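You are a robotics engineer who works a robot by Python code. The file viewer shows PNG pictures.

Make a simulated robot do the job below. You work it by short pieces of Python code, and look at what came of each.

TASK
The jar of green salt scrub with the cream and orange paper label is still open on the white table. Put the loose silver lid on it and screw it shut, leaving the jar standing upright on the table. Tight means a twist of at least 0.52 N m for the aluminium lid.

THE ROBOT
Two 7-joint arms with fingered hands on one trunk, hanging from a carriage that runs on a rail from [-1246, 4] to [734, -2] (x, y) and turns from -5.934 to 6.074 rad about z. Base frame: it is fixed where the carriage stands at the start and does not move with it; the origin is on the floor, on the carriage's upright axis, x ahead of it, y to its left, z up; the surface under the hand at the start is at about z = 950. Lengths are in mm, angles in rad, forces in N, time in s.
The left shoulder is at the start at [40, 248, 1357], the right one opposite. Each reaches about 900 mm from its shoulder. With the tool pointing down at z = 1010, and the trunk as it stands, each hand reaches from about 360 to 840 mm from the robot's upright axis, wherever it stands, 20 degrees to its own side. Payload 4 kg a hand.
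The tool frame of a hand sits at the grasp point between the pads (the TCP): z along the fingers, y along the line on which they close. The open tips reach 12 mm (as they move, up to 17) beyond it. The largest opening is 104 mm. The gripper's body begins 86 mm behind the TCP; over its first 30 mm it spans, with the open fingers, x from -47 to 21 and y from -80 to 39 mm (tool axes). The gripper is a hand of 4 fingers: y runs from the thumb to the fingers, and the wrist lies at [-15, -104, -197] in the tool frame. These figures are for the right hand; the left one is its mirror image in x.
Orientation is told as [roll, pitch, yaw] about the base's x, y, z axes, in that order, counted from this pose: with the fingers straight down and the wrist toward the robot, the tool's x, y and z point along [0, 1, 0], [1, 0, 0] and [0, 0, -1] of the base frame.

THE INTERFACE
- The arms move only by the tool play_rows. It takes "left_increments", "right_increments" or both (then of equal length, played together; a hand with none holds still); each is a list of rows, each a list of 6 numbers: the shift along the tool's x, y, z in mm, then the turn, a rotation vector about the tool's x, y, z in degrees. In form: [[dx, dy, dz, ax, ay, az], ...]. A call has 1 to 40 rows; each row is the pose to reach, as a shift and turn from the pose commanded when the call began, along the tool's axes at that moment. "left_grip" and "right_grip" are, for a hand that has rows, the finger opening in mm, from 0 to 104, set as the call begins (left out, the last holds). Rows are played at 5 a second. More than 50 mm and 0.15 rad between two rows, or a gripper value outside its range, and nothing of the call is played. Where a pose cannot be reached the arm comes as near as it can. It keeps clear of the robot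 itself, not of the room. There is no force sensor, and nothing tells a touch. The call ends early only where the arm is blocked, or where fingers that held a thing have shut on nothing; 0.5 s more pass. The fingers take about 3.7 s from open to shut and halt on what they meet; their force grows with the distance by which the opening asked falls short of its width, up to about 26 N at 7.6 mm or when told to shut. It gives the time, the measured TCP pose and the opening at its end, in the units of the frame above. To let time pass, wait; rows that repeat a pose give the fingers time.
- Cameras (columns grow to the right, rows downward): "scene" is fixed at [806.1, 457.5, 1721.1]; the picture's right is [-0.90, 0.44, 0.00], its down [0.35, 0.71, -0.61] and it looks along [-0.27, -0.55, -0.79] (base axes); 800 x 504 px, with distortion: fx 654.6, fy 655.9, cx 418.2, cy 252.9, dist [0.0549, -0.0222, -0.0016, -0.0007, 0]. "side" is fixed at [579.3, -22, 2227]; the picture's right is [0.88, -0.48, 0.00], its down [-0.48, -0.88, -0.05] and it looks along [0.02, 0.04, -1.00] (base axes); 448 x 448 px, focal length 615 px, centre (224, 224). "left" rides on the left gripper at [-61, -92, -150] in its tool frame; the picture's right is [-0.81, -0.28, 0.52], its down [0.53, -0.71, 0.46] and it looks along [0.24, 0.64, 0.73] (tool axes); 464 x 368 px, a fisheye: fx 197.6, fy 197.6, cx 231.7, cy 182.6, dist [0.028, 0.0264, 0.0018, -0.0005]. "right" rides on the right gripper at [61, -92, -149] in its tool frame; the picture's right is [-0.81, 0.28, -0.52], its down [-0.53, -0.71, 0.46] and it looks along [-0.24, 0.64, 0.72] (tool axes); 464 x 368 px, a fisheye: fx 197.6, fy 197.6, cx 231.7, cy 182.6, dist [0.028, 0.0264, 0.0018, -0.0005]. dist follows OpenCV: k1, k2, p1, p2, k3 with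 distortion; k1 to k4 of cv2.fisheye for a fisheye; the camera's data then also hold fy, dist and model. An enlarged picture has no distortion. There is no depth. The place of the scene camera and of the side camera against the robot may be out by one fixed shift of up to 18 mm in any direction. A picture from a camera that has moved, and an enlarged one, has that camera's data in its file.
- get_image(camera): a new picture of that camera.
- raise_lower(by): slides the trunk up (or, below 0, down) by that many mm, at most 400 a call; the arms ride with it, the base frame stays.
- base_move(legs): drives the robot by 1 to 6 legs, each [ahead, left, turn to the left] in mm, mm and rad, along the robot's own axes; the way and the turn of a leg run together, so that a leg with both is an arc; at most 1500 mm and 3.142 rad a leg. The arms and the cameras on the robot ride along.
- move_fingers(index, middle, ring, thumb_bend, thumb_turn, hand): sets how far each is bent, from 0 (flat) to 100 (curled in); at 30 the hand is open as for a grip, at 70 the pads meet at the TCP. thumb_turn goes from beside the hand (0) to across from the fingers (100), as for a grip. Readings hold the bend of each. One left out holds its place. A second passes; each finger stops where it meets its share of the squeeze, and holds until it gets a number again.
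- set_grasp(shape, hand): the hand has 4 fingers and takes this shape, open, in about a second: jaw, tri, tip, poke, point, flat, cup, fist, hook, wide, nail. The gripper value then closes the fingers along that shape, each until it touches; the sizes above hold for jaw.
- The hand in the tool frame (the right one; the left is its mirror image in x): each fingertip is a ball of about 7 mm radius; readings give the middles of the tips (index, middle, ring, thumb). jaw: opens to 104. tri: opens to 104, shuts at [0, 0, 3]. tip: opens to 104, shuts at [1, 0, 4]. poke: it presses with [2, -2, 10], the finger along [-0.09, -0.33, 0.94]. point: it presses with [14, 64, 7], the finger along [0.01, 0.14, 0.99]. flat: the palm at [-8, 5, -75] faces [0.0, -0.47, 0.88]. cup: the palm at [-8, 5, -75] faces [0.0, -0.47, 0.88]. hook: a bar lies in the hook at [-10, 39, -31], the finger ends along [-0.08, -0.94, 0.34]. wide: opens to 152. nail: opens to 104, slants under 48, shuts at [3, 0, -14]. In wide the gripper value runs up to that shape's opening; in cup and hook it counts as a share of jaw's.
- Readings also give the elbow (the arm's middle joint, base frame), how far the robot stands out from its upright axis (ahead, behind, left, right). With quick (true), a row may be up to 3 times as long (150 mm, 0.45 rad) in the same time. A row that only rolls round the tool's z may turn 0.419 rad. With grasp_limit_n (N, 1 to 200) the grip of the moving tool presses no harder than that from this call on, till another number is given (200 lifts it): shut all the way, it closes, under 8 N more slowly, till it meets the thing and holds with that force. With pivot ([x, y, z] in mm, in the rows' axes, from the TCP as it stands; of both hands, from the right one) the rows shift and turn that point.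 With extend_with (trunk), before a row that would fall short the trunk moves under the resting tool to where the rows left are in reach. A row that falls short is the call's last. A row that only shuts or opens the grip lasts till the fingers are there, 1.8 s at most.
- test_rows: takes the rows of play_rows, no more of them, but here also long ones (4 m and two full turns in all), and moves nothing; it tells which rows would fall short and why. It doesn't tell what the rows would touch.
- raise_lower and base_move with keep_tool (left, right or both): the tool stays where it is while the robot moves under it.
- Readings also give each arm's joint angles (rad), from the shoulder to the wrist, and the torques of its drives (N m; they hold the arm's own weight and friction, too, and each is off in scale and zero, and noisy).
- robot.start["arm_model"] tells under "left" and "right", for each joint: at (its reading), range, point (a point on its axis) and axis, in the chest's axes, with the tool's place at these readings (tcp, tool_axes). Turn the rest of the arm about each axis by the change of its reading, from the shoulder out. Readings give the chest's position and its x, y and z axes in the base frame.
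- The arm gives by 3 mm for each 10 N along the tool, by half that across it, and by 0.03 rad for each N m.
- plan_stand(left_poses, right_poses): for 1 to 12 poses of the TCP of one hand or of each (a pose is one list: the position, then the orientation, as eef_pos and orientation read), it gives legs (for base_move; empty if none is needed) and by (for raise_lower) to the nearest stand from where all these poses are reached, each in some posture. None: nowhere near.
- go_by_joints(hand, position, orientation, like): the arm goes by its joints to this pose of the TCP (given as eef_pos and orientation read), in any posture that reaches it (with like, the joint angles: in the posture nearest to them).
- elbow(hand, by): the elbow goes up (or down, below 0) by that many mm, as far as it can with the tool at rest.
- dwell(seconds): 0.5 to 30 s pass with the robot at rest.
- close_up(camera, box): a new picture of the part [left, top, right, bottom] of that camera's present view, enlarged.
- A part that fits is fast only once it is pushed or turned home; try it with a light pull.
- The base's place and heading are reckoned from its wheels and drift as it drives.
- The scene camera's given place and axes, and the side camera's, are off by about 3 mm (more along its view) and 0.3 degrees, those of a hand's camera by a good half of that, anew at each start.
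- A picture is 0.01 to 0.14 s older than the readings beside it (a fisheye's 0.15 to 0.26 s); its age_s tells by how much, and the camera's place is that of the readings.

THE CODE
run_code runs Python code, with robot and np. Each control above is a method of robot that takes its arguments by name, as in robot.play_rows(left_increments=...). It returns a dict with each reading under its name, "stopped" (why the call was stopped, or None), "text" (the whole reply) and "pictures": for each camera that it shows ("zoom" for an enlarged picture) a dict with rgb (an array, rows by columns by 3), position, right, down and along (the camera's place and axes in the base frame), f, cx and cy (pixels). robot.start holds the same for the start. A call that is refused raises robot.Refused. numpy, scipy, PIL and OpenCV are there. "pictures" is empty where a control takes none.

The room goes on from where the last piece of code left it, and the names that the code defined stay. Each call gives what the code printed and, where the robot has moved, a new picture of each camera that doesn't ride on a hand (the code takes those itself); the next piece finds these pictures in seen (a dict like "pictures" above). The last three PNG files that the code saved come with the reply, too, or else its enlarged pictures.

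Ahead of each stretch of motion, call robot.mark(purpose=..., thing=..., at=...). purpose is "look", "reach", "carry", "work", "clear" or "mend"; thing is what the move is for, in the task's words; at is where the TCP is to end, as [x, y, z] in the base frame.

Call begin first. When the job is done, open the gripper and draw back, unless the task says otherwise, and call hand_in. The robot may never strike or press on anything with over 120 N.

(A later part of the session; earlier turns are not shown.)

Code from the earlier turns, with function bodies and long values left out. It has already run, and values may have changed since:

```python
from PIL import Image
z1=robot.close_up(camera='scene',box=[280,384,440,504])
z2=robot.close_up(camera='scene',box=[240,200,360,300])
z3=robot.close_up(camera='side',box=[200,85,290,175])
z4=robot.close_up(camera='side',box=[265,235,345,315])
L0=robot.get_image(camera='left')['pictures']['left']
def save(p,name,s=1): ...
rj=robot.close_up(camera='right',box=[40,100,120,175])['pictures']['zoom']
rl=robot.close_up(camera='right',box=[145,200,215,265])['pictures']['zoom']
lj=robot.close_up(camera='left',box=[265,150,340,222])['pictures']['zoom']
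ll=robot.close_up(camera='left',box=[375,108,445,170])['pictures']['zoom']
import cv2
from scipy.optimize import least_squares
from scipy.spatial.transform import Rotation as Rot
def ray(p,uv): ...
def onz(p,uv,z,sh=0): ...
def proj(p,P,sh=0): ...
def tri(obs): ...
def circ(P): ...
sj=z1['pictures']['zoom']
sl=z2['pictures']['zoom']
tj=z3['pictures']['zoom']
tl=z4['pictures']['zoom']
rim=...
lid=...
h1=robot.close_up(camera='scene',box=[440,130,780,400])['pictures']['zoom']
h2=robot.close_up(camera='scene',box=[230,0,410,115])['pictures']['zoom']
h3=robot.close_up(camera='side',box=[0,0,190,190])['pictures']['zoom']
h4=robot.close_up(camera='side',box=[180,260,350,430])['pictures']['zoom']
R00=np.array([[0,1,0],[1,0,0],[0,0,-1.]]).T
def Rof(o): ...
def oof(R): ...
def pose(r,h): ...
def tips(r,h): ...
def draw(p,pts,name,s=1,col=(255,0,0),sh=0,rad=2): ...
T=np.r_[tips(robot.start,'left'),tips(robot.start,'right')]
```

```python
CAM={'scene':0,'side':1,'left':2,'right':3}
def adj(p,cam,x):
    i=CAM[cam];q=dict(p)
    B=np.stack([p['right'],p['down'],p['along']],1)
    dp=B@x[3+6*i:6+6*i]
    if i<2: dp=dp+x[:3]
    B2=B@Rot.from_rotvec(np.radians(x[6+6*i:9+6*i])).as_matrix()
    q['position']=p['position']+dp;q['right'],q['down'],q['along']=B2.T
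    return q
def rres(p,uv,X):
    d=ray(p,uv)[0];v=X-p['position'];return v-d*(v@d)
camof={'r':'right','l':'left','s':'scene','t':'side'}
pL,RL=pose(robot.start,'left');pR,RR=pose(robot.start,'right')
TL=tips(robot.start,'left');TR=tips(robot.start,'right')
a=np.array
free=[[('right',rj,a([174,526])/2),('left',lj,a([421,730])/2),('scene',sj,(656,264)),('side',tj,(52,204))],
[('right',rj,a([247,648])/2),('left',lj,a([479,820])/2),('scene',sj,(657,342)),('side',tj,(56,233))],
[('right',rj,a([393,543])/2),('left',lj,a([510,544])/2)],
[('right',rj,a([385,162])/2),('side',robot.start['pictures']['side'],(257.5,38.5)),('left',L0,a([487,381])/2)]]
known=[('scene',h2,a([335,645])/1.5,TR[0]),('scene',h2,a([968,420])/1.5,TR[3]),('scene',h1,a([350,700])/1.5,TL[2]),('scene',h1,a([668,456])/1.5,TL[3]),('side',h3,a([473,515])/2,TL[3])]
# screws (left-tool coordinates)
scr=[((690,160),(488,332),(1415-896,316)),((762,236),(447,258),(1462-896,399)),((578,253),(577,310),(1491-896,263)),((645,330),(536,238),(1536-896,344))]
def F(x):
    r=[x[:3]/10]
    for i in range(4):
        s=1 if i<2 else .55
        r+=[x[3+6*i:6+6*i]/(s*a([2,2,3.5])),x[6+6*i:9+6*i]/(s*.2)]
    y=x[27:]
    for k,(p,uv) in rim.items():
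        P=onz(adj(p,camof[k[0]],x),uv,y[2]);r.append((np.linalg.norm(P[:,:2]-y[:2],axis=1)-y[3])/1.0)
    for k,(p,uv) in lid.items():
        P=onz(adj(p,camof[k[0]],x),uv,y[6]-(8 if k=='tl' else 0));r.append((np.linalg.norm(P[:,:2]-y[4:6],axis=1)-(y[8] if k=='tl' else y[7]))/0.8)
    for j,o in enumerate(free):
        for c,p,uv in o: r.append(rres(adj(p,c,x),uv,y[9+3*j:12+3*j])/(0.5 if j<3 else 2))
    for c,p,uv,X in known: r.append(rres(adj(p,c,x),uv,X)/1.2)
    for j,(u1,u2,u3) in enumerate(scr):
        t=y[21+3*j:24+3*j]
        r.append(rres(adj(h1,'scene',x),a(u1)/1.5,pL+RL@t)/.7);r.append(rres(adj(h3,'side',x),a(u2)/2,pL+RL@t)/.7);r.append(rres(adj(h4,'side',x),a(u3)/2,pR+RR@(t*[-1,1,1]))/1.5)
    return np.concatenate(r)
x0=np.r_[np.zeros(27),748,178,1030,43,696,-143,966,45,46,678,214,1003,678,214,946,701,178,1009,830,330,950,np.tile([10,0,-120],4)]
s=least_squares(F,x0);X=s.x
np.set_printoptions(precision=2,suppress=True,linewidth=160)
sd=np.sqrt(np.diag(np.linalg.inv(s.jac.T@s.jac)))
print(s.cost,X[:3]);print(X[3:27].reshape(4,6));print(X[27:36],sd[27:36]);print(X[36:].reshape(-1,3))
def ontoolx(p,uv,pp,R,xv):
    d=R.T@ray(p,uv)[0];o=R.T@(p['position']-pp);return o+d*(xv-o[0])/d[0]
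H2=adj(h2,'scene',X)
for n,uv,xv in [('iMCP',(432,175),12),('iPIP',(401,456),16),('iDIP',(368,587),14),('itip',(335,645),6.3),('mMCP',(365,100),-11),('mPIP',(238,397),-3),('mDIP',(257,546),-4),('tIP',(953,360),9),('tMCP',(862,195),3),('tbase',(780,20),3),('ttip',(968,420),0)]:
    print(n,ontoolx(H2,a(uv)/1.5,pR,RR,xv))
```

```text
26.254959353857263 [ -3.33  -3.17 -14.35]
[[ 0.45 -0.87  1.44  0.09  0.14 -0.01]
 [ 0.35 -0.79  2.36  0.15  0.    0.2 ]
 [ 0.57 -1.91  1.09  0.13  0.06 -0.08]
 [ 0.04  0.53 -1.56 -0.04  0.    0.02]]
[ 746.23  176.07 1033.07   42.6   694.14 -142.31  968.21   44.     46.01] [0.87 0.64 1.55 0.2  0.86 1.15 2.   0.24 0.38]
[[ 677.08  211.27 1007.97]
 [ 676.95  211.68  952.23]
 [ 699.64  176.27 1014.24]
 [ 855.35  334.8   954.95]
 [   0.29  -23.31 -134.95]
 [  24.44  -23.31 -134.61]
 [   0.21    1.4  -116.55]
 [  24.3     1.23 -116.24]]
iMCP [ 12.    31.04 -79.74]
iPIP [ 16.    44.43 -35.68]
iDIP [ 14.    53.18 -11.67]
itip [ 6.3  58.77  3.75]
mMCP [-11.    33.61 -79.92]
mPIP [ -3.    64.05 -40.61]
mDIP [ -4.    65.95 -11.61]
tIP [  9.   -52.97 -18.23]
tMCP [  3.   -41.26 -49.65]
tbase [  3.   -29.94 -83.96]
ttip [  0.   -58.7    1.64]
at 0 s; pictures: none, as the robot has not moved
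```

```python
AM=robot.start['arm_model']
def rod(ax,t):
    K=np.array([[0,-ax[2],ax[1]],[ax[2],0,-ax[0]],[-ax[1],ax[0],0]]);return np.eye(3)+np.sin(t)*K+(1-np.cos(t))*K@K
MD={}
for h in ('left','right'):
    m=AM[h];ax=a(m['axis']);ax=ax/np.linalg.norm(ax,axis=1)[:,None]
    MD[h]=dict(at=a(m['at']),rng=a(m['range']),pt=a(m['point']),ax=ax,tcp=a(m['tcp']),R=Rot.from_matrix(a(m['tool_axes']).T).as_matrix())
def fk(h,q):
    m=MD[h];R=np.eye(3);t=np.zeros(3);P=[];A=[]
    for i in range(7):
        P.append(R@m['pt'][i]+t);A.append(R@m['ax'][i])
        Ri=rod(m['ax'][i],q[i]-m['at'][i]);t=R@(m['pt'][i]-Ri@m['pt'][i])+t;R=R@Ri
    return R@m['tcp']+t,R@m['R'],a(P),a(A)
def jac(h,q):
    p,R,P,A=fk(h,q);return np.r_[np.cross(A,p-P).T/1000,A.T],p,R,P
def ik(h,p,R,q,it=40,k=0.15):
    q=a(q,float).copy();lo,hi=MD[h]['rng'].T
    for i in range(it):
        J,pp,RR_,P=jac(h,q)
        e=np.r_[(p-pp)/1000,Rot.from_matrix(R@RR_.T).as_rotvec()]
        Ji=J.T@np.linalg.inv(J@J.T+1e-4*np.eye(6))
        g=np.exp(-(q-lo)/.25)-np.exp(-(hi-q)/.25)
        dq=Ji@e+(k if i<it-4 else 0)*(np.eye(7)-Ji@J)@g
        n=np.abs(dq).max()
        q=np.clip(q+dq*min(1,.3/max(n,1e-9)),lo,hi)
    return q,np.linalg.norm(e[:3])*1000+np.linalg.norm(e[3:])*100,np.minimum(q-lo,hi-q).min(),P
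def Rz(d): return Rot.from_euler('z',d,degrees=True).as_matrix()
def Rdown(yaw): return Rz(yaw)@R00
def tochest(p,R,st):
    B=Rz(st[1]);return B.T@(p-a([st[0],0,1357.3+st[2]])),B.T@R
JAR=a([746.2,176.1]);LID=a([694.1,-142.3]);ZT=951
def Rside(phi,th,hand='left'):
    d=a([np.cos(np.radians(phi)),np.sin(np.radians(phi)),0])
    z=-d*np.cos(np.radians(th))-a([0,0,np.sin(np.radians(th))])
    y=a([d[1],-d[0],0])*(1 if hand=='left' else -1)
    return np.stack([np.cross(y,z),y,z],1)
yaws=list(range(-105,181,15))
print(yaws)
for st in [(150,15,0),(200,15,0),(250,20,0),(200,15,-100),(250,20,-100),(250,0,0),(250,35,0),(200,30,0),(200,15,100),(300,20,100)]:
    out={}
    for seq in (range(30,181,15),range(30,-106,-15)):
        q=MD['right']['at']
        for yw in seq:
            q,e,mg,P=ik('right',*tochest(a([*JAR,1030]),Rdown(yw),st),q,it=25)
            out[yw]='%4.2f'%mg if e<2 else ' -- '
    print(st,' '.join(out[y] for y in yaws))
    for phi in (90,115,135):
        q=MD['left']['at']
        R1=Rside(phi,20);rv=Rot.from_matrix(R1@R00.T).as_rotvec()
        p1,R1=tochest(a([*JAR,ZT+42]),R1,st);rv=Rot.from_matrix(R1@R00.T).as_rotvec()
        for u in np.linspace(0,1,8):
            q,e,mg,P=ik('left',MD['left']['tcp']*(1-u)+u*p1,Rot.from_rotvec(rv*u).as_matrix()@R00,q,it=15)
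        print('    L',phi,q,'%.1f %.2f'%(e,mg),P[3]+[0,0,1357+st[2]])
```

```text
[-105, -90, -75, -60, -45, -30, -15, 0, 15, 30, 45, 60, 75, 90, 105, 120, 135, 150, 165, 180]
(150, 15, 0)  --   --   --  0.13 0.27 0.38 0.48 0.54 0.48 0.47 0.58 0.20  --   --   --   --   --   --   --   -- 
    L 90 [ 0.64  0.36 -0.74  1.06  1.99 -0.75 -0.14] 0.0 0.76 [ 244.85  341.62 1121.34]
    L 115 [ 0.58  0.55 -1.01  1.45  0.77 -0.11  1.38] 0.0 0.95 [ 213.69  396.13 1124.22]
    L 135 [ 0.31  0.36 -0.74  1.59 -0.34 -0.43  2.21] 0.0 0.76 [ 156.27  342.82 1067.59]
(200, 15, 0)  --   --  0.11 0.21 0.31 0.40 0.50 0.54 0.45 0.42 0.59 0.40  --   --   --   --   --   --   --   -- 
    L 90 [ 0.52  0.5  -0.77  1.31  1.99 -0.67 -0.06] 0.0 0.87 [ 207.02  384.94 1112.78]
    L 115 [ 0.42  0.63 -0.91  1.64  0.53 -0.16  1.55] 0.0 0.88 [ 170.4   419.34 1112.14]
    L 135 [ 0.2   0.45 -0.75  1.76 -0.42 -0.48  2.29] 0.0 0.71 [ 120.52  371.35 1066.16]
(250, 20, 0) 0.15 0.19 0.23 0.28 0.33 0.37 0.43 0.51 0.41 0.35 0.47 0.63 0.25  --   --   --   --   --   --   -- 
    L 90 [ 0.49  0.52 -0.83  1.43  1.97 -0.65 -0.03] 0.0 0.89 [ 196.64  390.43 1109.06]
    L 115 [ 0.38  0.64 -0.95  1.73  0.5  -0.17  1.54] 0.0 0.78 [ 159.9   421.57 1108.38]
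    L 135 [ 0.15  0.47 -0.8   1.85 -0.44 -0.48  2.27] 0.0 0.67 [ 105.02  376.26 1064.41]
(200, 15, -100)  --  0.04 0.14 0.23 0.30 0.37 0.44 0.51 0.60 0.56 0.67 0.34  --   --   --   --   --   --   --   -- 
    L 90 [ 0.63  0.63 -0.8   1.55  1.86 -0.64  0.28] 0.0 0.96 [ 219.15  421.44 1046.9 ]
    L 115 [ 0.5   0.71 -0.86  1.87  0.54 -0.37  1.66] 0.0 0.65 [ 183.25  442.97 1038.38]
    L 135 [ 0.39  0.6  -0.84  1.99 -0.2  -0.73  2.27] 0.0 0.52 [ 164.85  412.09 1004.42]
(250, 20, -100) 0.09 0.14 0.20 0.26 0.32 0.36 0.39 0.43 0.49 0.53 0.60 0.55 0.17  --   --   --   --   --   --   -- 
    L 90 [ 0.61  0.64 -0.85  1.66  1.83 -0.62  0.32] 0.0 0.85 [ 212.76  424.14 1043.83]
    L 115 [ 0.47  0.72 -0.9   1.96  0.51 -0.39  1.66] 0.0 0.55 [ 175.71  443.59 1034.16]
    L 135 [ 0.35  0.61 -0.9   2.08 -0.22 -0.74  2.26] 0.0 0.43 [ 154.43  413.53 1000.45]
(250, 0, 0)  --   --   --   --   --  0.09 0.19 0.28 0.37 0.44 0.49 0.36  --   --   --   --   --   --   --   -- 
    L 90 [ 0.06  0.91 -0.52  1.74  2.24 -0.43 -0.17] 0.0 0.62 [  79.32  495.09 1147.81]
    L 115 [-0.17  0.85 -0.44  1.98 -0.28 -0.17  2.31] 0.0 0.53 [  28.85  483.07 1131.24]
    L 135 [-0.19  0.74 -0.54  2.07 -0.74 -0.63  2.71] 0.0 0.30 [  18.17  456.45 1107.19]
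(250, 35, 0) 0.26 0.27 0.29 0.31 0.33 0.34 0.35 0.40 0.35 0.29 0.37 0.46 0.38  --   --   --   --   --   --   -- 
    L 90 [ 0.66  0.18 -0.94  1.11  1.93 -0.81 -0.12] 0.0 0.58 [ 253.08  282.24 1112.75]
    L 115 [ 0.7   0.41 -1.3   1.5   1.03 -0.11  1.12] 0.0 0.81 [ 246.    350.54 1126.08]
    L 135 [ 0.33  0.27 -0.98  1.65 -0.21 -0.39  2.01] 0.0 0.67 [ 158.49  310.02 1059.74]
(200, 30, 0) 0.18 0.22 0.26 0.30 0.33 0.37 0.42 0.49 0.38 0.35 0.47 0.55 0.15  --   --   --   --   --   --   -- 
    L 90 [ 0.72  0.13 -0.87  0.95  1.95 -0.83 -0.17] 0.0 0.54 [ 268.12  268.6  1125.14]
    L 115 [ 0.76  0.39 -1.3   1.38  1.09 -0.07  1.11] 0.0 0.79 [ 260.67  344.36 1137.26]
    L 135 [ 0.37  0.23 -0.92  1.54 -0.22 -0.39  2.04] 0.0 0.63 [ 175.06  298.17 1064.63]
(200, 15, 100)  --   --   --  0.13 0.25 0.34 0.44 0.43 0.34 0.29 0.46 0.46  --   --   --   --   --   --   --   -- 
    L 90 [ 0.5   0.3  -0.69  0.92  2.1  -0.79 -0.44] 0.0 0.71 [ 212.21  326.82 1191.69]
    L 115 [ 0.46  0.53 -1.07  1.31  0.61  0.11  1.45] 0.0 0.93 [ 183.79  388.9  1200.55]
    L 135 [ 0.06  0.2  -0.53  1.44 -0.67 -0.16  2.26] 0.0 0.60 [  84.93  297.96 1138.05]
(300, 20, 100) 0.20 0.22 0.26 0.29 0.33 0.38 0.46 0.42 0.28 0.17 0.23 0.34 0.54 0.11  --   --   --   --   --   -- 
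    L 90 [ 0.32  0.47 -0.78  1.28  2.1  -0.69 -0.38] 0.0 0.76 [ 155.39  375.3  1179.93]
    L 115 [ 0.23  0.61 -0.97  1.57  0.35  0.06  1.56] 0.0 0.95 [ 120.8   412.31 1187.22]
    L 135 [-0.15  0.3  -0.58  1.67 -0.79 -0.16  2.34] 0.0 0.66 [  19.77  326.88 1141.36]
at 0 s; pictures: none, as the robot has not moved
```

```python
def Rleft(phi,th,roll): return Rside(phi,th)@Rot.from_euler('z',roll,degrees=True).as_matrix()
RLg=Rleft(142,18,6);print(RLg, oof(RLg))
S0=adj(robot.start['pictures']['side'],'side',X)
print('table edges',onz(S0,[(0,341),(58,447),(238,0),(447,381)],951))
flap=onz(adj(tj,'side',X),[(52,204),(100,152),(140,113),(180,91),(210,83),(340,122),(362,150),(372,195),(366,240),(345,275)],1010)
d=flap[:,:2]-JAR;print(np.c_[np.degrees(np.arctan2(d[:,1],d[:,0])),np.linalg.norm(d,axis=1)])
P=lambda p,R:[float(v) for v in [*p,*oof(R)]]
r=robot.plan_stand(left_poses=[P([*JAR,988],RLg)],right_poses=[P([*LID,967],Rdown(60))]+[P([*JAR,1032],Rdown(y)) for y in (70,30,-30,-90)])
print(r['text'])
def path_ik(h,q,st,poses,n=8):
    p0,R0,_,_=fk(h,q);out=[]
    for p,R in poses:
        p1,R1=tochest(a(p,float),R,st);rv=Rot.from_matrix(R1@R0.T).as_rotvec();E=0;M=9
        for u in np.linspace(0,1,n)[1:]:
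            q,e,mg,PP=ik(h,p0*(1-u)+u*p1,Rot.from_rotvec(rv*u).as_matrix()@R0,q,it=15);E=max(E,e);M=min(M,mg)
        p0,R0=p1,R1;out.append((E,M,q.copy(),Rz(st[1])@PP[3]+[st[0],0,1357+st[2]]))
    return out
for st in [(200,25,0),(200,30,0),(230,25,0),(250,20,0),(250,25,0),(230,30,0),(280,20,0)]:
    o=path_ik('right',MD['right']['at'],st,[(pR,RR),([*LID,967],Rdown(60)),([*JAR,1080],Rdown(60))]+[([*JAR,1032],Rdown(y)) for y in (60,0,-45,-75,-90)])
    print(st,' '.join('%.0f/%.2f'%v[:2] for v in o),o[1][2],o[1][3])
    o=path_ik('left',MD['left']['at'],st,[(pL,RL),(a([*JAR,988])-110*RLg[:,2],RLg),([*JAR,988],RLg)])
    print('     L',' '.join('%.0f/%.2f'%v[:2] for v in o),o[-1][2],o[-1][3])
```

```text
[[-0.18  0.64  0.75]
 [ 0.27  0.76 -0.59]
 [-0.95  0.1  -0.31]] [-1.26 -0.1   0.88]
table edges [[  95.02   44.65  951.  ]
 [  97.96 -198.78  951.  ]
 [ 860.59  427.57  951.  ]
 [ 848.09 -464.64  951.  ]]
[[153.01  77.89]
 [133.95  61.57]
 [112.96  54.62]
 [ 93.59  50.41]
 [ 79.48  48.16]
 [ 10.68  47.04]
 [ -6.24  48.66]
 [-28.02  48.76]
 [-49.3   49.37]
 [-68.32  49.05]]
legs: [[303.2, -1.0, 0.0], [0.0, 0.0, 0.524]]
by: 0.0
(200, 25, 0) 99/0.00 120/0.00 0/0.13 0/0.49 0/0.47 0/0.34 0/0.24 0/0.19 [ 0.97  1.6  -1.59  2.17 -2.02  0.42 -3.  ] [ 493.23 -496.16 1345.32]
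     L 0/0.32 0/0.21 0/0.57 [ 0.18  0.18 -0.74  1.58 -0.65 -0.36  2.23] [ 189.58  309.94 1043.64]
(200, 30, 0) 132/0.00 162/0.00 0/0.22 0/0.49 0/0.43 0/0.34 0/0.26 0/0.22 [ 0.78  1.73 -1.48  2.22 -2.1   0.32 -2.91] [ 509.83 -483.28 1374.71]
     L 0/0.40 0/0.29 0/0.52 [ 0.24  0.12 -0.81  1.51 -0.62 -0.33  2.2 ] [ 187.1   299.63 1046.89]
(230, 25, 0) 140/0.00 186/0.00 0/0.24 0/0.57 0/0.44 0/0.33 0/0.25 0/0.21 [ 0.95  1.65 -1.62  2.26 -2.18  0.4  -2.88] [ 512.06 -501.98 1352.68]
     L 0/0.23 0/0.11 0/0.52 [ 0.11  0.23 -0.74  1.68 -0.67 -0.37  2.23] [ 190.78  314.74 1040.7 ]
(250, 20, 0) 135/0.00 181/0.00 0/0.24 0/0.60 0/0.45 0/0.33 0/0.23 0/0.19 [ 1.08  1.55 -1.72  2.27 -2.2   0.46 -2.88] [ 511.87 -513.46 1335.48]
     L 0/0.10 11/0.00 0/0.37 [-0.02  0.29 -0.64  1.81 -0.73 -0.39  2.27] [ 193.42  323.43 1040.32]
(250, 25, 0) 168/0.00 248/0.00 0/0.18 0/0.58 0/0.42 0/0.33 0/0.26 0/0.22 [ 0.99  1.68 -1.69  2.32 -2.29  0.4  -2.79] [ 524.08 -505.71 1356.15]
     L 0/0.16 0/0.05 0/0.48 [ 0.06  0.26 -0.73  1.75 -0.69 -0.38  2.24] [ 191.38  316.86 1039.99]
(230, 30, 0) 175/0.00 247/0.00 0/0.19 0/0.55 0/0.40 0/0.33 0/0.27 0/0.24 [ 0.9   1.77 -1.64  2.3  -2.29  0.33 -2.76] [ 525.93 -489.98 1377.32]
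     L 0/0.30 0/0.19 0/0.58 [ 0.17  0.18 -0.81  1.62 -0.63 -0.35  2.2 ] [ 188.31  305.5  1042.42]
(280, 20, 0) 174/0.00 281/0.00 0/0.15 0/0.58 0/0.42 0/0.32 0/0.24 0/0.21 [ 1.08  1.59 -1.78  2.35 -2.35  0.46 -2.76] [ 530.1  -519.08 1340.58]
     L 0/0.01 72/0.00 0/0.28 [-0.11  0.32 -0.63  1.89 -0.77 -0.39  2.28] [ 193.8   324.2  1042.77]
at 0 s; pictures: scene, side
```

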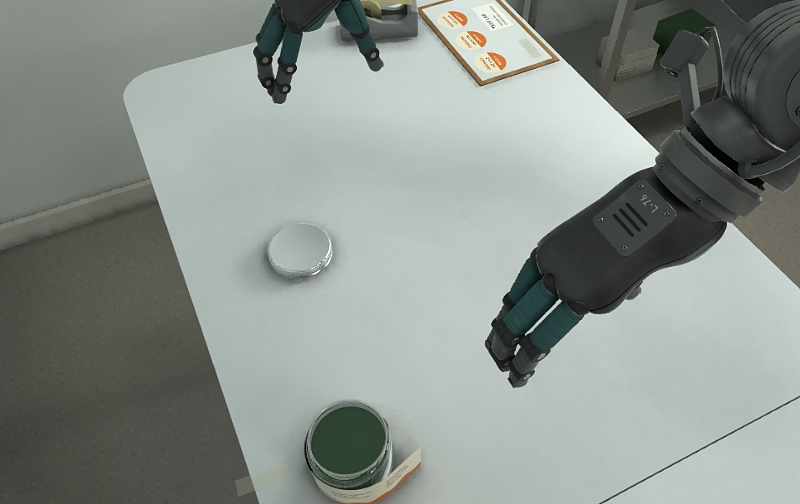

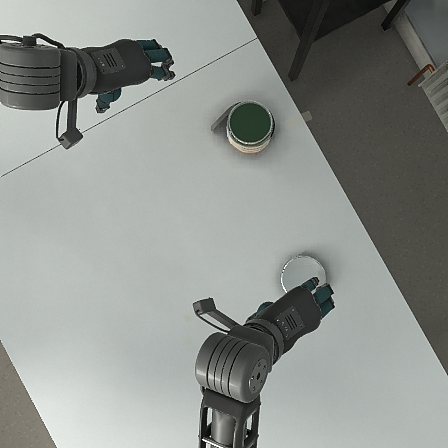

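```python
CMD={'left':(pL.copy(),R00.copy()),'right':(pR.copy(),R00.copy())}
LOG=[]
def torows(h,poses):
    p0,R0=CMD[h]
    return [[float(v) for v in (*(R0.T@(p-p0)),*Rot.from_matrix(R0.T@R).as_rotvec(degrees=True))] for p,R in poses]
def ease(n,ramp=0.3):
    t=(np.arange(n)+.5)/n;v=np.minimum(1,np.minimum(t,1-t)/ramp);return np.cumsum(v)/v.sum()
def line(A,B,n,ramp=0.3):
    rv=Rot.from_matrix(B[1]@A[1].T).as_rotvec()
    return [(A[0]*(1-u)+a(B[0],float)*u,Rot.from_rotvec(rv*u).as_matrix()@A[1]) for u in ease(n,ramp)]
def show(r,hands=('left','right')):
    print('t',r['t'],'stopped',r['stopped'],'chest',r['chest position'])
    for h in hands:
        p,R=pose(r,h)
        print(h,p,'rpy',np.degrees(r[h+'_orientation']),'err',p-CMD[h][0],'rot err(mrad)',1000*Rot.from_matrix(R@CMD[h][1].T).as_rotvec(),'w',r[h+'_grip_width'],'bend',r[h+'_bend'])
        print('   tips',r[h+'_fingertips'],'elbow',r[h+'_elbow']);print('   q',r[h+'_joint angles'],'tau',r[h+'_joint torques'])
def play(left=None,right=None,quiet=False,**kw):
    if left: kw['left_increments']=torows('left',left)
    if right: kw['right_increments']=torows('right',right)
    r=robot.play_rows(**kw)
    if left: CMD['left']=left[-1]
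    if right: CMD['right']=right[-1]
    LOG.append((r,dict(CMD)))
    if r['stopped']: print(r['text'])
    if not quiet: show(r,[h for h,v in (('left',left),('right',right)) if v])
    return r
def test(left=None,right=None):
    kw={}
    if left: kw['left_increments']=torows('left',left)
    if right: kw['right_increments']=torows('right',right)
    t=robot.test_rows(**kw)['text'];print(t);return t
Rg=Rdown(35);OFF=a([-5.,0,0])   # lid centre in the tool frame
pg=a([*LID,967.])-Rg@OFF
path=line(CMD['right'],(pg+[0,0,42],Rg),12)
t=test(right=path+[(pg,Rg),(pg+[0,0,125],Rg)])
```

```text
right hand would fall short: row 11, 12, 13, 14 (row 11: joint 7 at its end (1 is at the shoulder); short by 4.0 mm and 0.017 rad; another posture of the arm reaches the last pose; with extend_with the robot looks for a place from which the rows are in reach)
right fingertips at the last pose, as now bent (base frame): [[735.0, -99.0, 1088.0], [746.0, -112.0, 1087.0], [755.0, -126.0, 1091.0], [643.0, -171.0, 1089.0]]
at 0 s; pictures: scene, side
```

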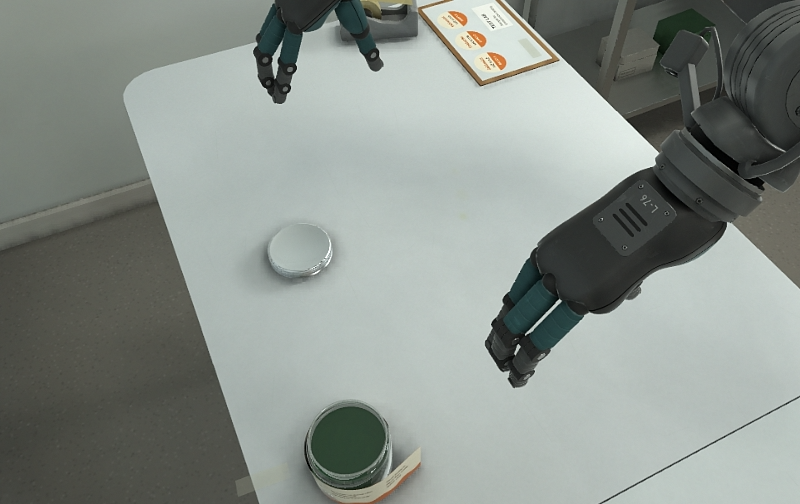

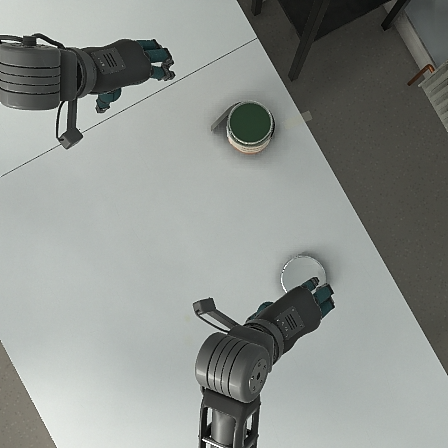

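```python
def emu(poses,st):
    return [(tochest(a(p,float),R,st)[0]+[0,0,1357.3],tochest(a(p,float),R,st)[1]) for p,R in poses]
for y in (15,20,25):
    Rg=Rdown(y);pg=a([*LID,967.])-Rg@OFF
    path=line(CMD['right'],(pg+[0,0,42],Rg),12)
    print(y);t=test(right=path+[(pg,Rg),(pg+[0,0,125],Rg)])
Rg=Rdown(18);pg=a([*LID,967.])-Rg@OFF
for st in [(200,27,0),(230,27,0),(260,27,0)]:
    print(st)
    for ym in (60,70):
        t=test(right=[(pg,Rg),(pg+[0,0,125],Rg)]+emu([([683,189,1090],Rdown(45)),([*JAR,1060],Rdown(ym))]+[([*JAR,1035],Rdown(y)) for y in (ym,30,0,-30,-45,-60,-75,-90,-45,0,30,ym)],st))
    t=test(left=emu([(a([*JAR,988])-110*RLg[:,2],RLg),([*JAR,988],RLg)],st))
```

```text
15
every row is in reach
right fingertips at the last pose, as now bent (base frame): [[747.0, -116.0, 1088.0], [753.0, -132.0, 1087.0], [757.0, -148.0, 1091.0], [636.0, -152.0, 1089.0]]
20
every row is in reach
right fingertips at the last pose, as now bent (base frame): [[745.0, -111.0, 1088.0], [752.0, -127.0, 1087.0], [757.0, -143.0, 1091.0], [637.0, -157.0, 1089.0]]
25
every row is in reach
right fingertips at the last pose, as now bent (base frame): [[742.0, -107.0, 1088.0], [750.0, -122.0, 1087.0], [757.0, -137.0, 1091.0], [638.0, -162.0, 1089.0]]
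(200, 27, 0)
every row is in reach
right fingertips at the last pose, as now bent (base frame): [[612.0, -53.0, 1031.0], [622.0, -67.0, 1030.0], [631.0, -81.0, 1034.0], [517.0, -122.0, 1032.0]]
every row is in reach
right fingertips at the last pose, as now bent (base frame): [[605.0, -46.0, 1031.0], [617.0, -58.0, 1030.0], [629.0, -70.0, 1034.0], [523.0, -130.0, 1032.0]]
every row is in reach
left fingertips at the last pose, as now bent (base frame): [[621.0, -73.0, 999.0], [621.0, -68.0, 983.0], [620.0, -58.0, 968.0], [513.0, -116.0, 982.0]]
(230, 27, 0)
every row is in reach
right fingertips at the last pose, as now bent (base frame): [[585.0, -40.0, 1031.0], [595.0, -54.0, 1030.0], [604.0, -68.0, 1034.0], [490.0, -109.0, 1032.0]]
every row is in reach
right fingertips at the last pose, as now bent (base frame): [[578.0, -32.0, 1031.0], [590.0, -44.0, 1030.0], [602.0, -57.0, 1034.0], [497.0, -117.0, 1032.0]]
every row is in reach
left fingertips at the last pose, as now bent (base frame): [[594.0, -59.0, 999.0], [595.0, -54.0, 983.0], [593.0, -45.0, 968.0], [486.0, -102.0, 982.0]]
(260, 27, 0)
every row is in reach
right fingertips at the last pose, as now bent (base frame): [[558.0, -26.0, 1031.0], [569.0, -40.0, 1030.0], [578.0, -54.0, 1034.0], [464.0, -95.0, 1032.0]]
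every row is in reach
right fingertips at the last pose, as now bent (base frame): [[551.0, -19.0, 1031.0], [564.0, -31.0, 1030.0], [575.0, -43.0, 1034.0], [470.0, -103.0, 1032.0]]
every row is in reach
left fingertips at the last pose, as now bent (base frame): [[567.0, -45.0, 999.0], [568.0, -40.0, 983.0], [566.0, -31.0, 968.0], [459.0, -89.0, 982.0]]
at 0 s; pictures: scene, side
```

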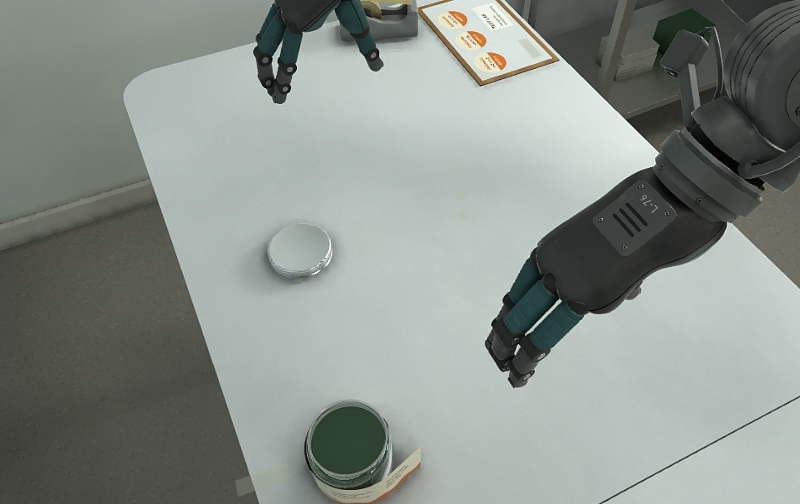

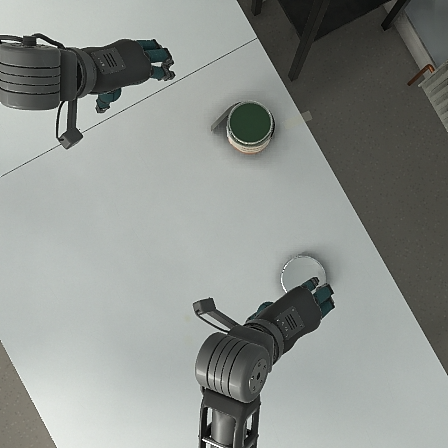

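```python
robot.mark(purpose='reach',thing='silver lid',at=[float(v) for v in pg])
r=play(right=line(CMD['right'],(pg+[0,0,35],Rg),11))
R1=robot.get_image(camera='right')['pictures']['right']
def ring(c,z,rad,n=48):
    t=np.linspace(0,2*np.pi,n,endpoint=False);return np.c_[c[0]+rad*np.cos(t),c[1]+rad*np.sin(t),np.full(n,z)]
def zoom(cam,pts,m=8,full=None):
    p=full or robot.get_image(camera=cam)['pictures'][cam]
    u=proj(adj(p,cam,X),pts);H,W=p['rgb'].shape[:2]
    box=[int(max(0,u[:,0].min()-m)),int(max(0,u[:,1].min()-m)),int(min(W,u[:,0].max()+m)),int(min(H,u[:,1].max()+m))]
    return robot.close_up(camera=cam,box=box)['pictures']['zoom']
lp=np.r_[ring(LID,968.2,44),ring(LID,952,46)]
rl2=zoom('right',lp,20);sl2=zoom('scene',lp,25)
draw(adj(rl2,'right',X),np.r_[lp,tips(r,'right')],'a.png',2);draw(adj(sl2,'scene',X),np.r_[lp,tips(r,'right')],'b.png',1.5);
```

```text
t 2.6 stopped None chest [-0.4, 0.8, 1358.2]
right [ 691.  -136.4 1001.8] rpy [-0.23  0.06 17.99] err [-1.55  1.14 -0.2 ] rot err(mrad) [-4.11 -0.28 -0.16] w 103.5 bend [30.0, 30.0, 30.0, 30.0, 97.0]
   tips [[6.3, 57.6, 3.1], [-11.2, 58.8, 4.5], [-27.4, 58.5, 0.2], [-0.2, -59.3, 2.0]] elbow [306.4, -384.8, 1228.3]
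   q [1.091, 0.52, -1.237, 1.267, -2.269, 0.929, -2.669] tau [18.4, 0.34, 10.09, 3.33, -0.18, -0.45, -0.12]
at 3 s; pictures: scene, side, a.png, b.png
```

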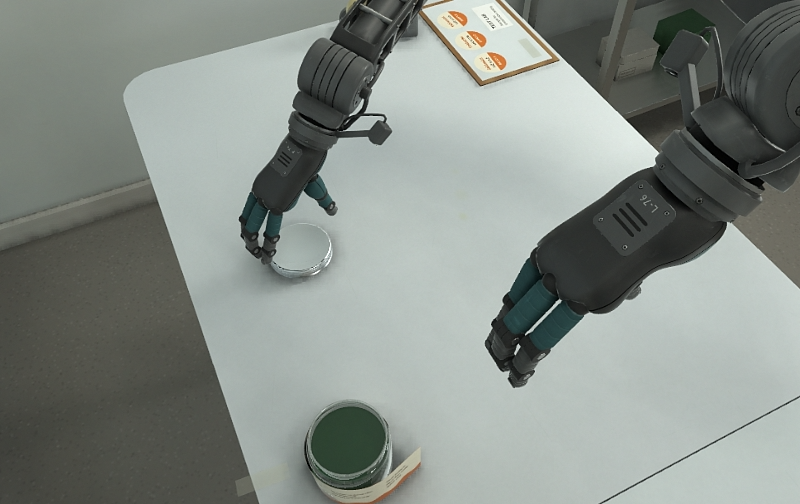

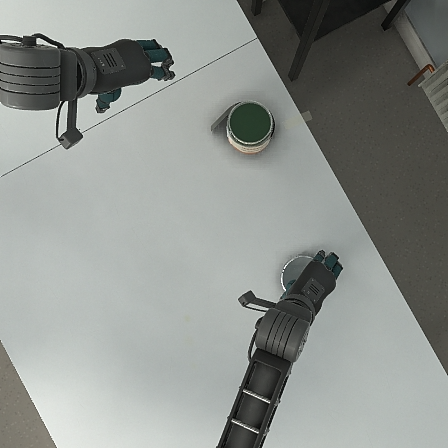

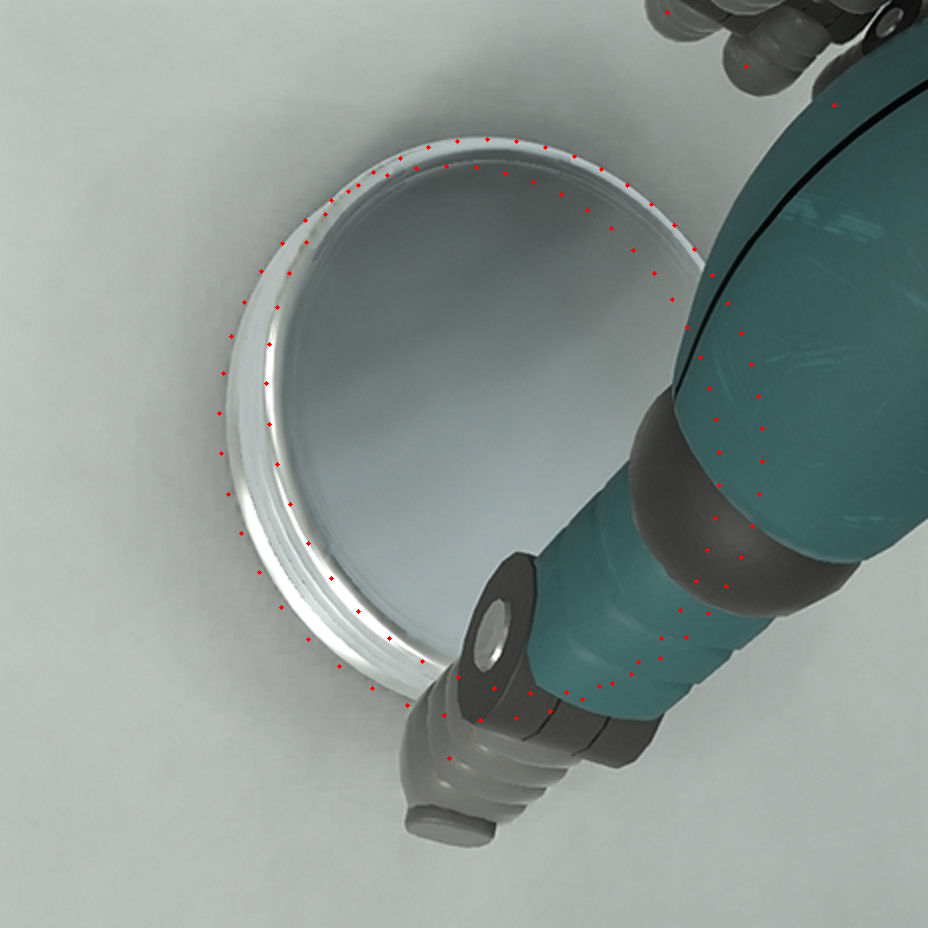

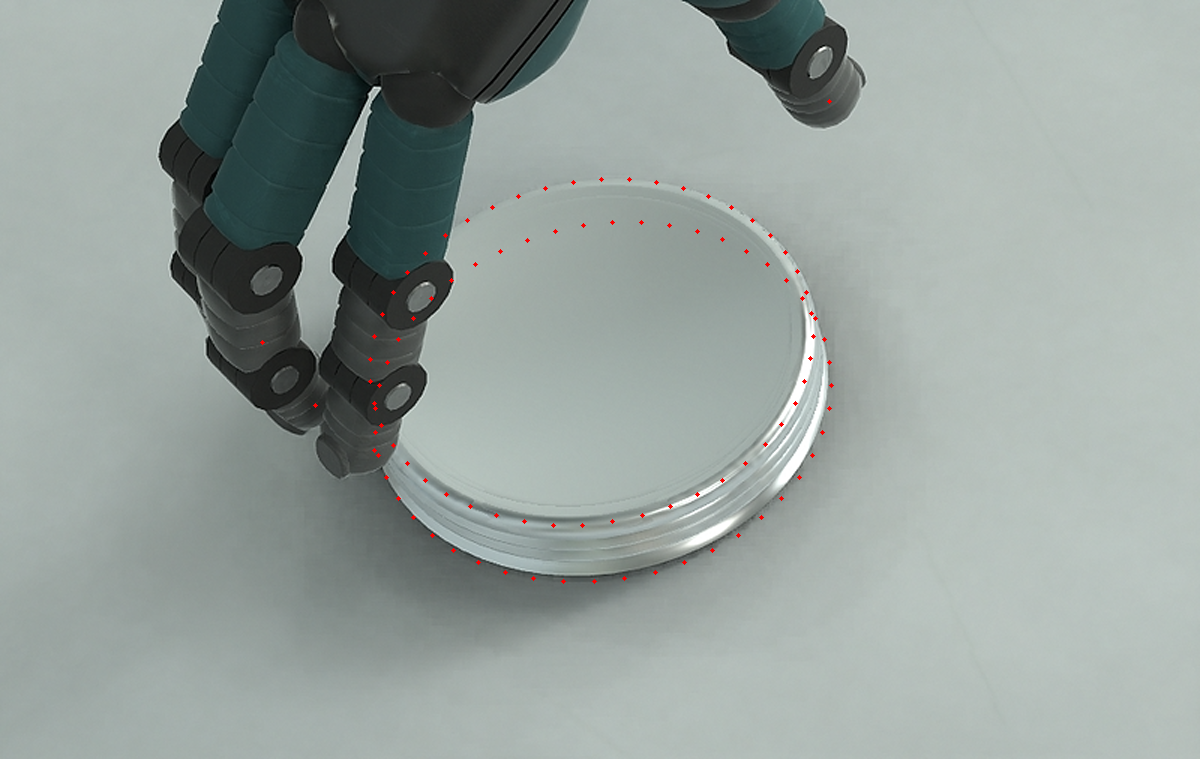

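```python
top2=a([(480,136),(560,148),(640,189),(700,256),(400,155),(340,193),(290,262),(264,380),(280,490),(330,585),(410,661)])/2
bot2=a([(290,235),(250,300),(226,400),(235,500),(272,587),(335,656),(410,698)])/2
bot1=a([(245,355),(226,450),(245,545),(300,622),(380,673),(470,688),(550,672)])/2
bots=a([(828,375),(815,440),(760,510),(680,557),(580,576),(490,562),(420,520),(388,478)])/1.5
for z in (950,953,956,959):
    print('bot',z,circ(onz(adj(rl,'right',X),bot1,z)),circ(onz(adj(rl2,'right',X),bot2,z)),circ(onz(adj(sl2,'scene',X),bots,z)),circ(onz(adj(tl,'side',X),lid['tl'][1],z)))
for z in (964,967,970,973):
    print('top',z,circ(onz(adj(rl,'right',X),lid['rl'][1],z)),circ(onz(adj(rl2,'right',X),top2,z)),circ(onz(adj(sl,'scene',X),lid['sl'][1],z)))
```

```text
bot 950 [ 695.4 -143.1   46.3    0.1] [ 695.7 -142.6   46.1    0.2] [ 693.7 -145.2   46.     0.1] [ 695.  -143.8   46.6    0.1]
bot 953 [ 694.3 -142.6   46.     0.1] [ 694.1 -142.1   45.5    0.2] [ 694.1 -142.9   45.8    0.1] [ 694.7 -143.5   46.5    0.1]
bot 956 [ 693.2 -142.2   45.7    0.1] [ 692.4 -141.6   44.8    0.2] [ 694.6 -140.5   45.6    0.1] [ 694.4 -143.2   46.4    0.1]
bot 959 [ 692.  -141.7   45.4    0.1] [ 690.8 -141.    44.1    0.2] [ 695.  -138.1   45.4    0.1] [ 694.1 -142.9   46.3    0.1]
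top 964 [ 695.9 -142.9   44.6    0.2] [ 696.6 -143.1   45.6    0.2] [ 693.4 -145.6   44.1    0.3]
top 967 [ 694.7 -142.4   44.3    0.2] [ 694.8 -142.6   44.9    0.2] [ 693.9 -143.2   43.9    0.3]
top 970 [ 693.5 -142.    44.     0.2] [ 693.  -142.    44.2    0.2] [ 694.3 -140.8   43.7    0.3]
top 973 [ 692.4 -141.5   43.7    0.2] [ 691.2 -141.4   43.5    0.2] [ 694.8 -138.4   43.5    0.3]
at 3 s; pictures: none, as the robot has not moved
```

```python
ZT=952
CMD['right']=(CMD['right'][0]+a([-1.2,0.9,0]),CMD['right'][1])
r=play(right=line(CMD['right'],(pg,Rg),4))
r=play(right=[CMD['right']],right_grip=70,grasp_limit_n=14)
rl3=zoom('right',lp,20);sl3=zoom('scene',lp,25)
draw(adj(rl3,'right',X),np.r_[lp,tips(r,'right')],'a.png',2);draw(adj(sl3,'scene',X),np.r_[lp,tips(r,'right')],'b.png',1.5);print(tips(r,'right'))
```

```text
t 3.9 stopped None chest [-0.4, 0.9, 1358.2]
right [ 691.8 -137.6  965.1] rpy [-0.17 -0.06 17.99] err [-0.75 -0.06 -1.9 ] rot err(mrad) [-2.54 -1.88 -0.16] w 103.5 bend [30.0, 30.0, 30.0, 30.0, 97.0]
   tips [[6.3, 57.6, 3.1], [-11.2, 58.8, 4.5], [-27.4, 58.5, 0.2], [-0.2, -59.3, 2.0]] elbow [306.8, -375.8, 1217.6]
   q [1.054, 0.489, -1.258, 1.192, -2.286, 0.855, -2.681] tau [18.94, 0.52, 9.62, 3.41, -0.14, -0.36, -0.14]
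t 5.0 stopped None chest [-0.4, 0.9, 1358.2]
right [ 693.8 -139.   964. ] rpy [-0.23 -0.06 17.99] err [ 1.25 -1.46 -3.  ] rot err(mrad) [-3.5  -2.19 -0.16] w 87.8 bend [37.0, 36.0, 40.0, 37.0, 98.0]
   tips [[5.6, 49.7, 3.4], [-10.2, 50.8, 4.3], [-27.9, 47.2, -0.1], [0.2, -47.8, 3.8]] elbow [306.8, -375.8, 1217.6]
   q [1.054, 0.49, -1.258, 1.196, -2.288, 0.855, -2.679] tau [18.47, -0.24, 9.78, 2.95, -0.15, -0.43, -0.14]
[[ 739.35 -118.34  960.63]
 [ 745.28 -133.03  959.79]
 [ 747.31 -150.96  964.26]
 [ 648.28 -153.59  960.15]]
at 5 s; pictures: scene, side, a.png, b.png
```

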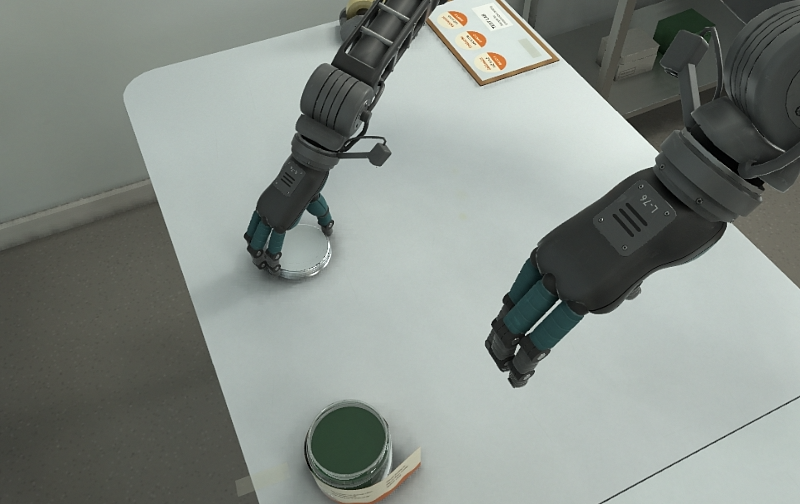

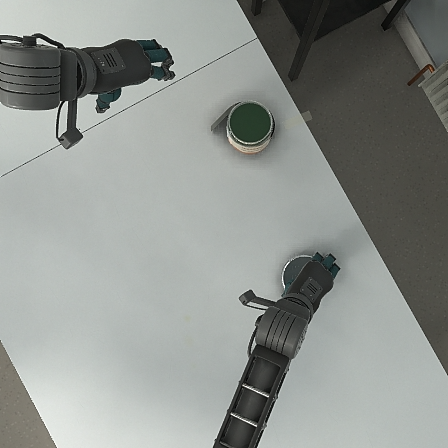

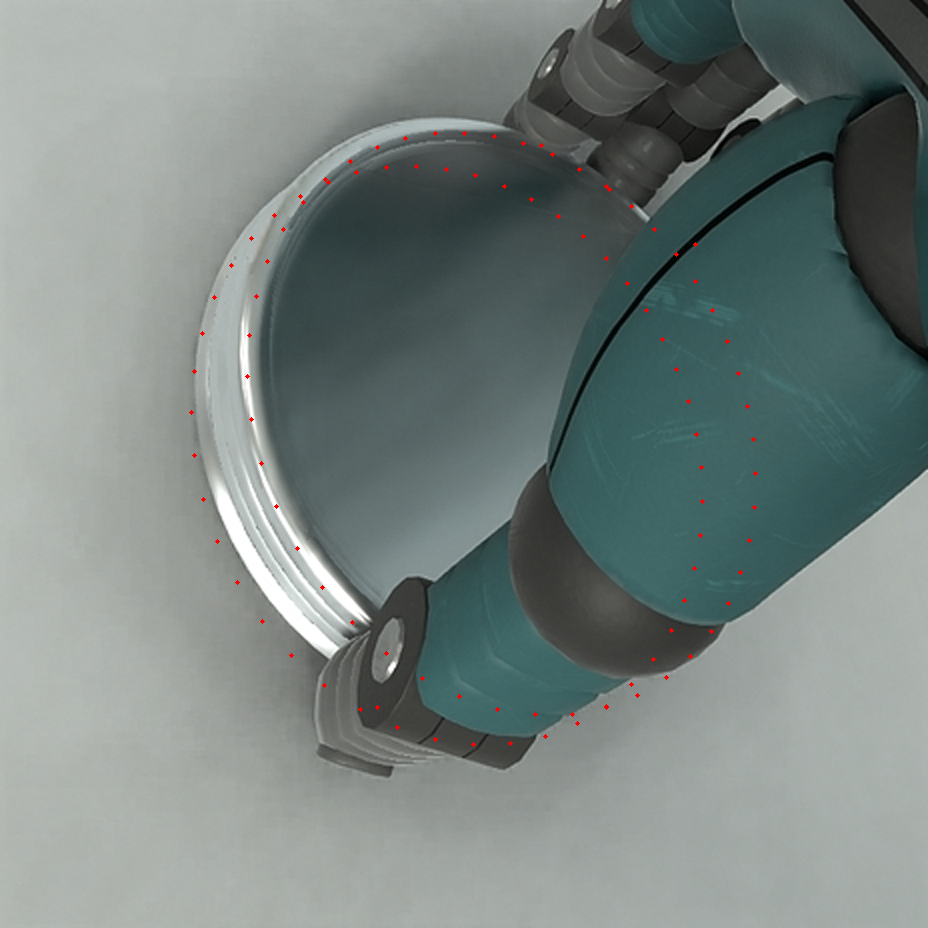

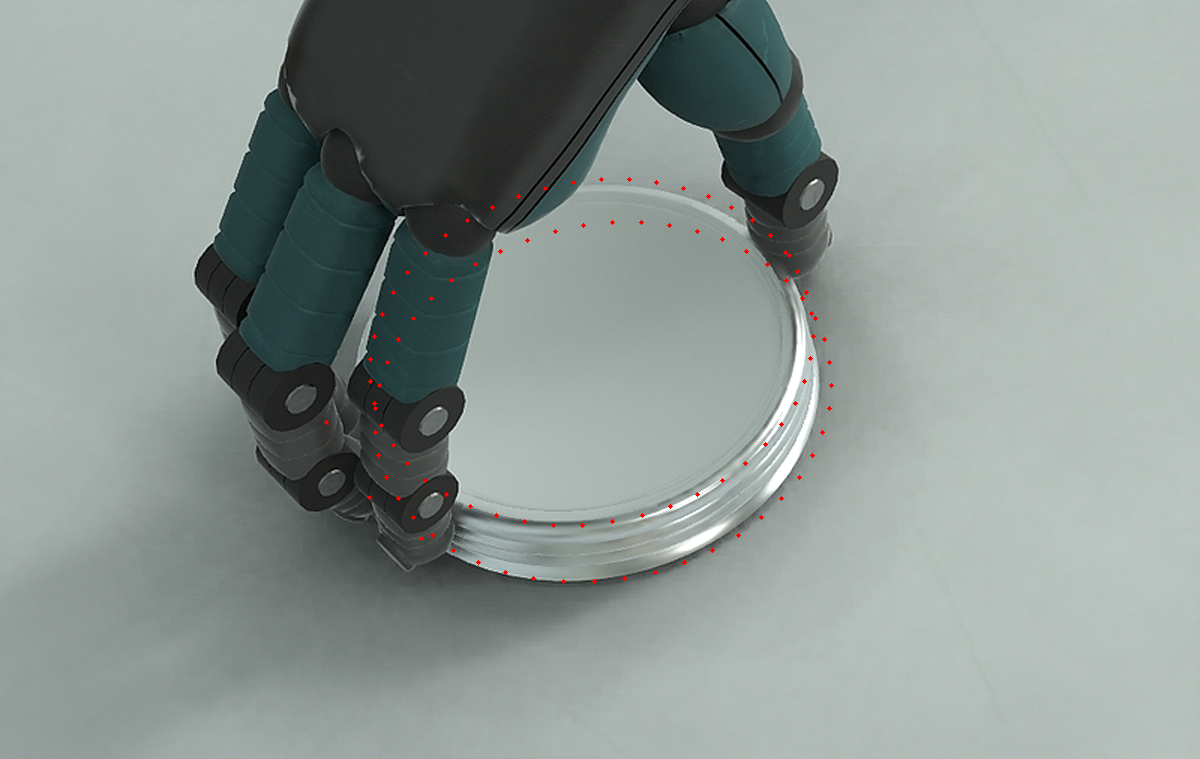

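```python
rgrasp=r
CMD['right']=(CMD['right'][0]+a([0,0,-1.7]),CMD['right'][1])
robot.mark(purpose='carry',thing='silver lid',at=[742.,178.,1034.])
r=play(right=line(CMD['right'],(a([*pg[:2],1090]),Rg),7))
rl4=zoom('right',lp+[0,0,125],20)
save(rl4,'a.png',2)
if r['right_grip_width']>84 and not r['stopped']:
    r=robot.base_move(legs=[[0,0,0.47]]);print(r['text'])
```

```text
t: 6.7
left_eef_pos: [579.4, 264.9, 1277.8]
left_orientation: [0.001, -0.001, 0.001]
left_grip_width: 103.7
left_shape: jaw
left_bend: [30.0, 30.0, 30.0, 30.0, 97.0]
left_fingertips: [[-6.1, 58.2, 2.2], [11.5, 59.0, 3.9], [27.3, 60.1, 0.0], [-0.3, -59.0, 2.0]]
left_joint angles: [1.25, 0.927, -0.841, 1.869, 1.04, -1.607, 0.728]
left_joint torques: [17.86, 1.8, 8.51, 0.73, -0.27, 0.4, 0.07]
left_elbow: [250.2, 491.9, 1308.8]
right_eef_pos: [694.5, -137.4, 1083.9]
right_orientation: [0.003, 0.003, 0.315]
right_grip_width: 70.8
right_shape: jaw
right_bend: [41.0, 43.0, 43.0, 44.0, 99.0]
right_fingertips: [[5.6, 44.3, 4.3], [-11.1, 42.1, 3.7], [-27.6, 43.7, 0.4], [-0.1, -40.3, 2.9]]
right_joint angles: [1.21, 0.548, -1.211, 1.335, -2.18, 1.065, -2.677]
right_joint torques: [19.31, -0.74, 10.48, 2.79, -0.14, -0.34, -0.14]
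right_elbow: [317.1, -392.0, 1264.9]
right joints allow a turn about the tool's z of: [1.745, -0.175]
trunk travel left (down, up): [-558.0, 205.0]
robot x, y, heading: [0.0, -1.0, 0.001]
stands out: [768.0, 94.0, 576.0, 473.0]
chest position: [-0.4, 0.9, 1358.2]
chest axes: [[1.0, 0.0, 0.0], [0.0, 1.0, 0.0], [0.0, 0.0, 1.0]]
stopped in row 7 (right hand): the held thing left the tool; the commanded pose is now the measured one
t 6.7 stopped stopped in row 7 (right hand): the held thing left the tool; the commanded pose is now the measured one chest [-0.4, 0.9, 1358.2]
right [ 694.5 -137.4 1083.9] rpy [ 0.17  0.17 18.05] err [ 1.95  0.14 -6.1 ] rot err(mrad) [1.92 3.78 0.84] w 70.8 bend [41.0, 43.0, 43.0, 44.0, 99.0]
   tips [[5.6, 44.3, 4.3], [-11.1, 42.1, 3.7], [-27.6, 43.7, 0.4], [-0.1, -40.3, 2.9]] elbow [317.1, -392.0, 1264.9]
   q [1.21, 0.548, -1.211, 1.335, -2.18, 1.065, -2.677] tau [19.31, -0.74, 10.48, 2.79, -0.14, -0.34, -0.14]
at 7 s; pictures: scene, side, a.png
```

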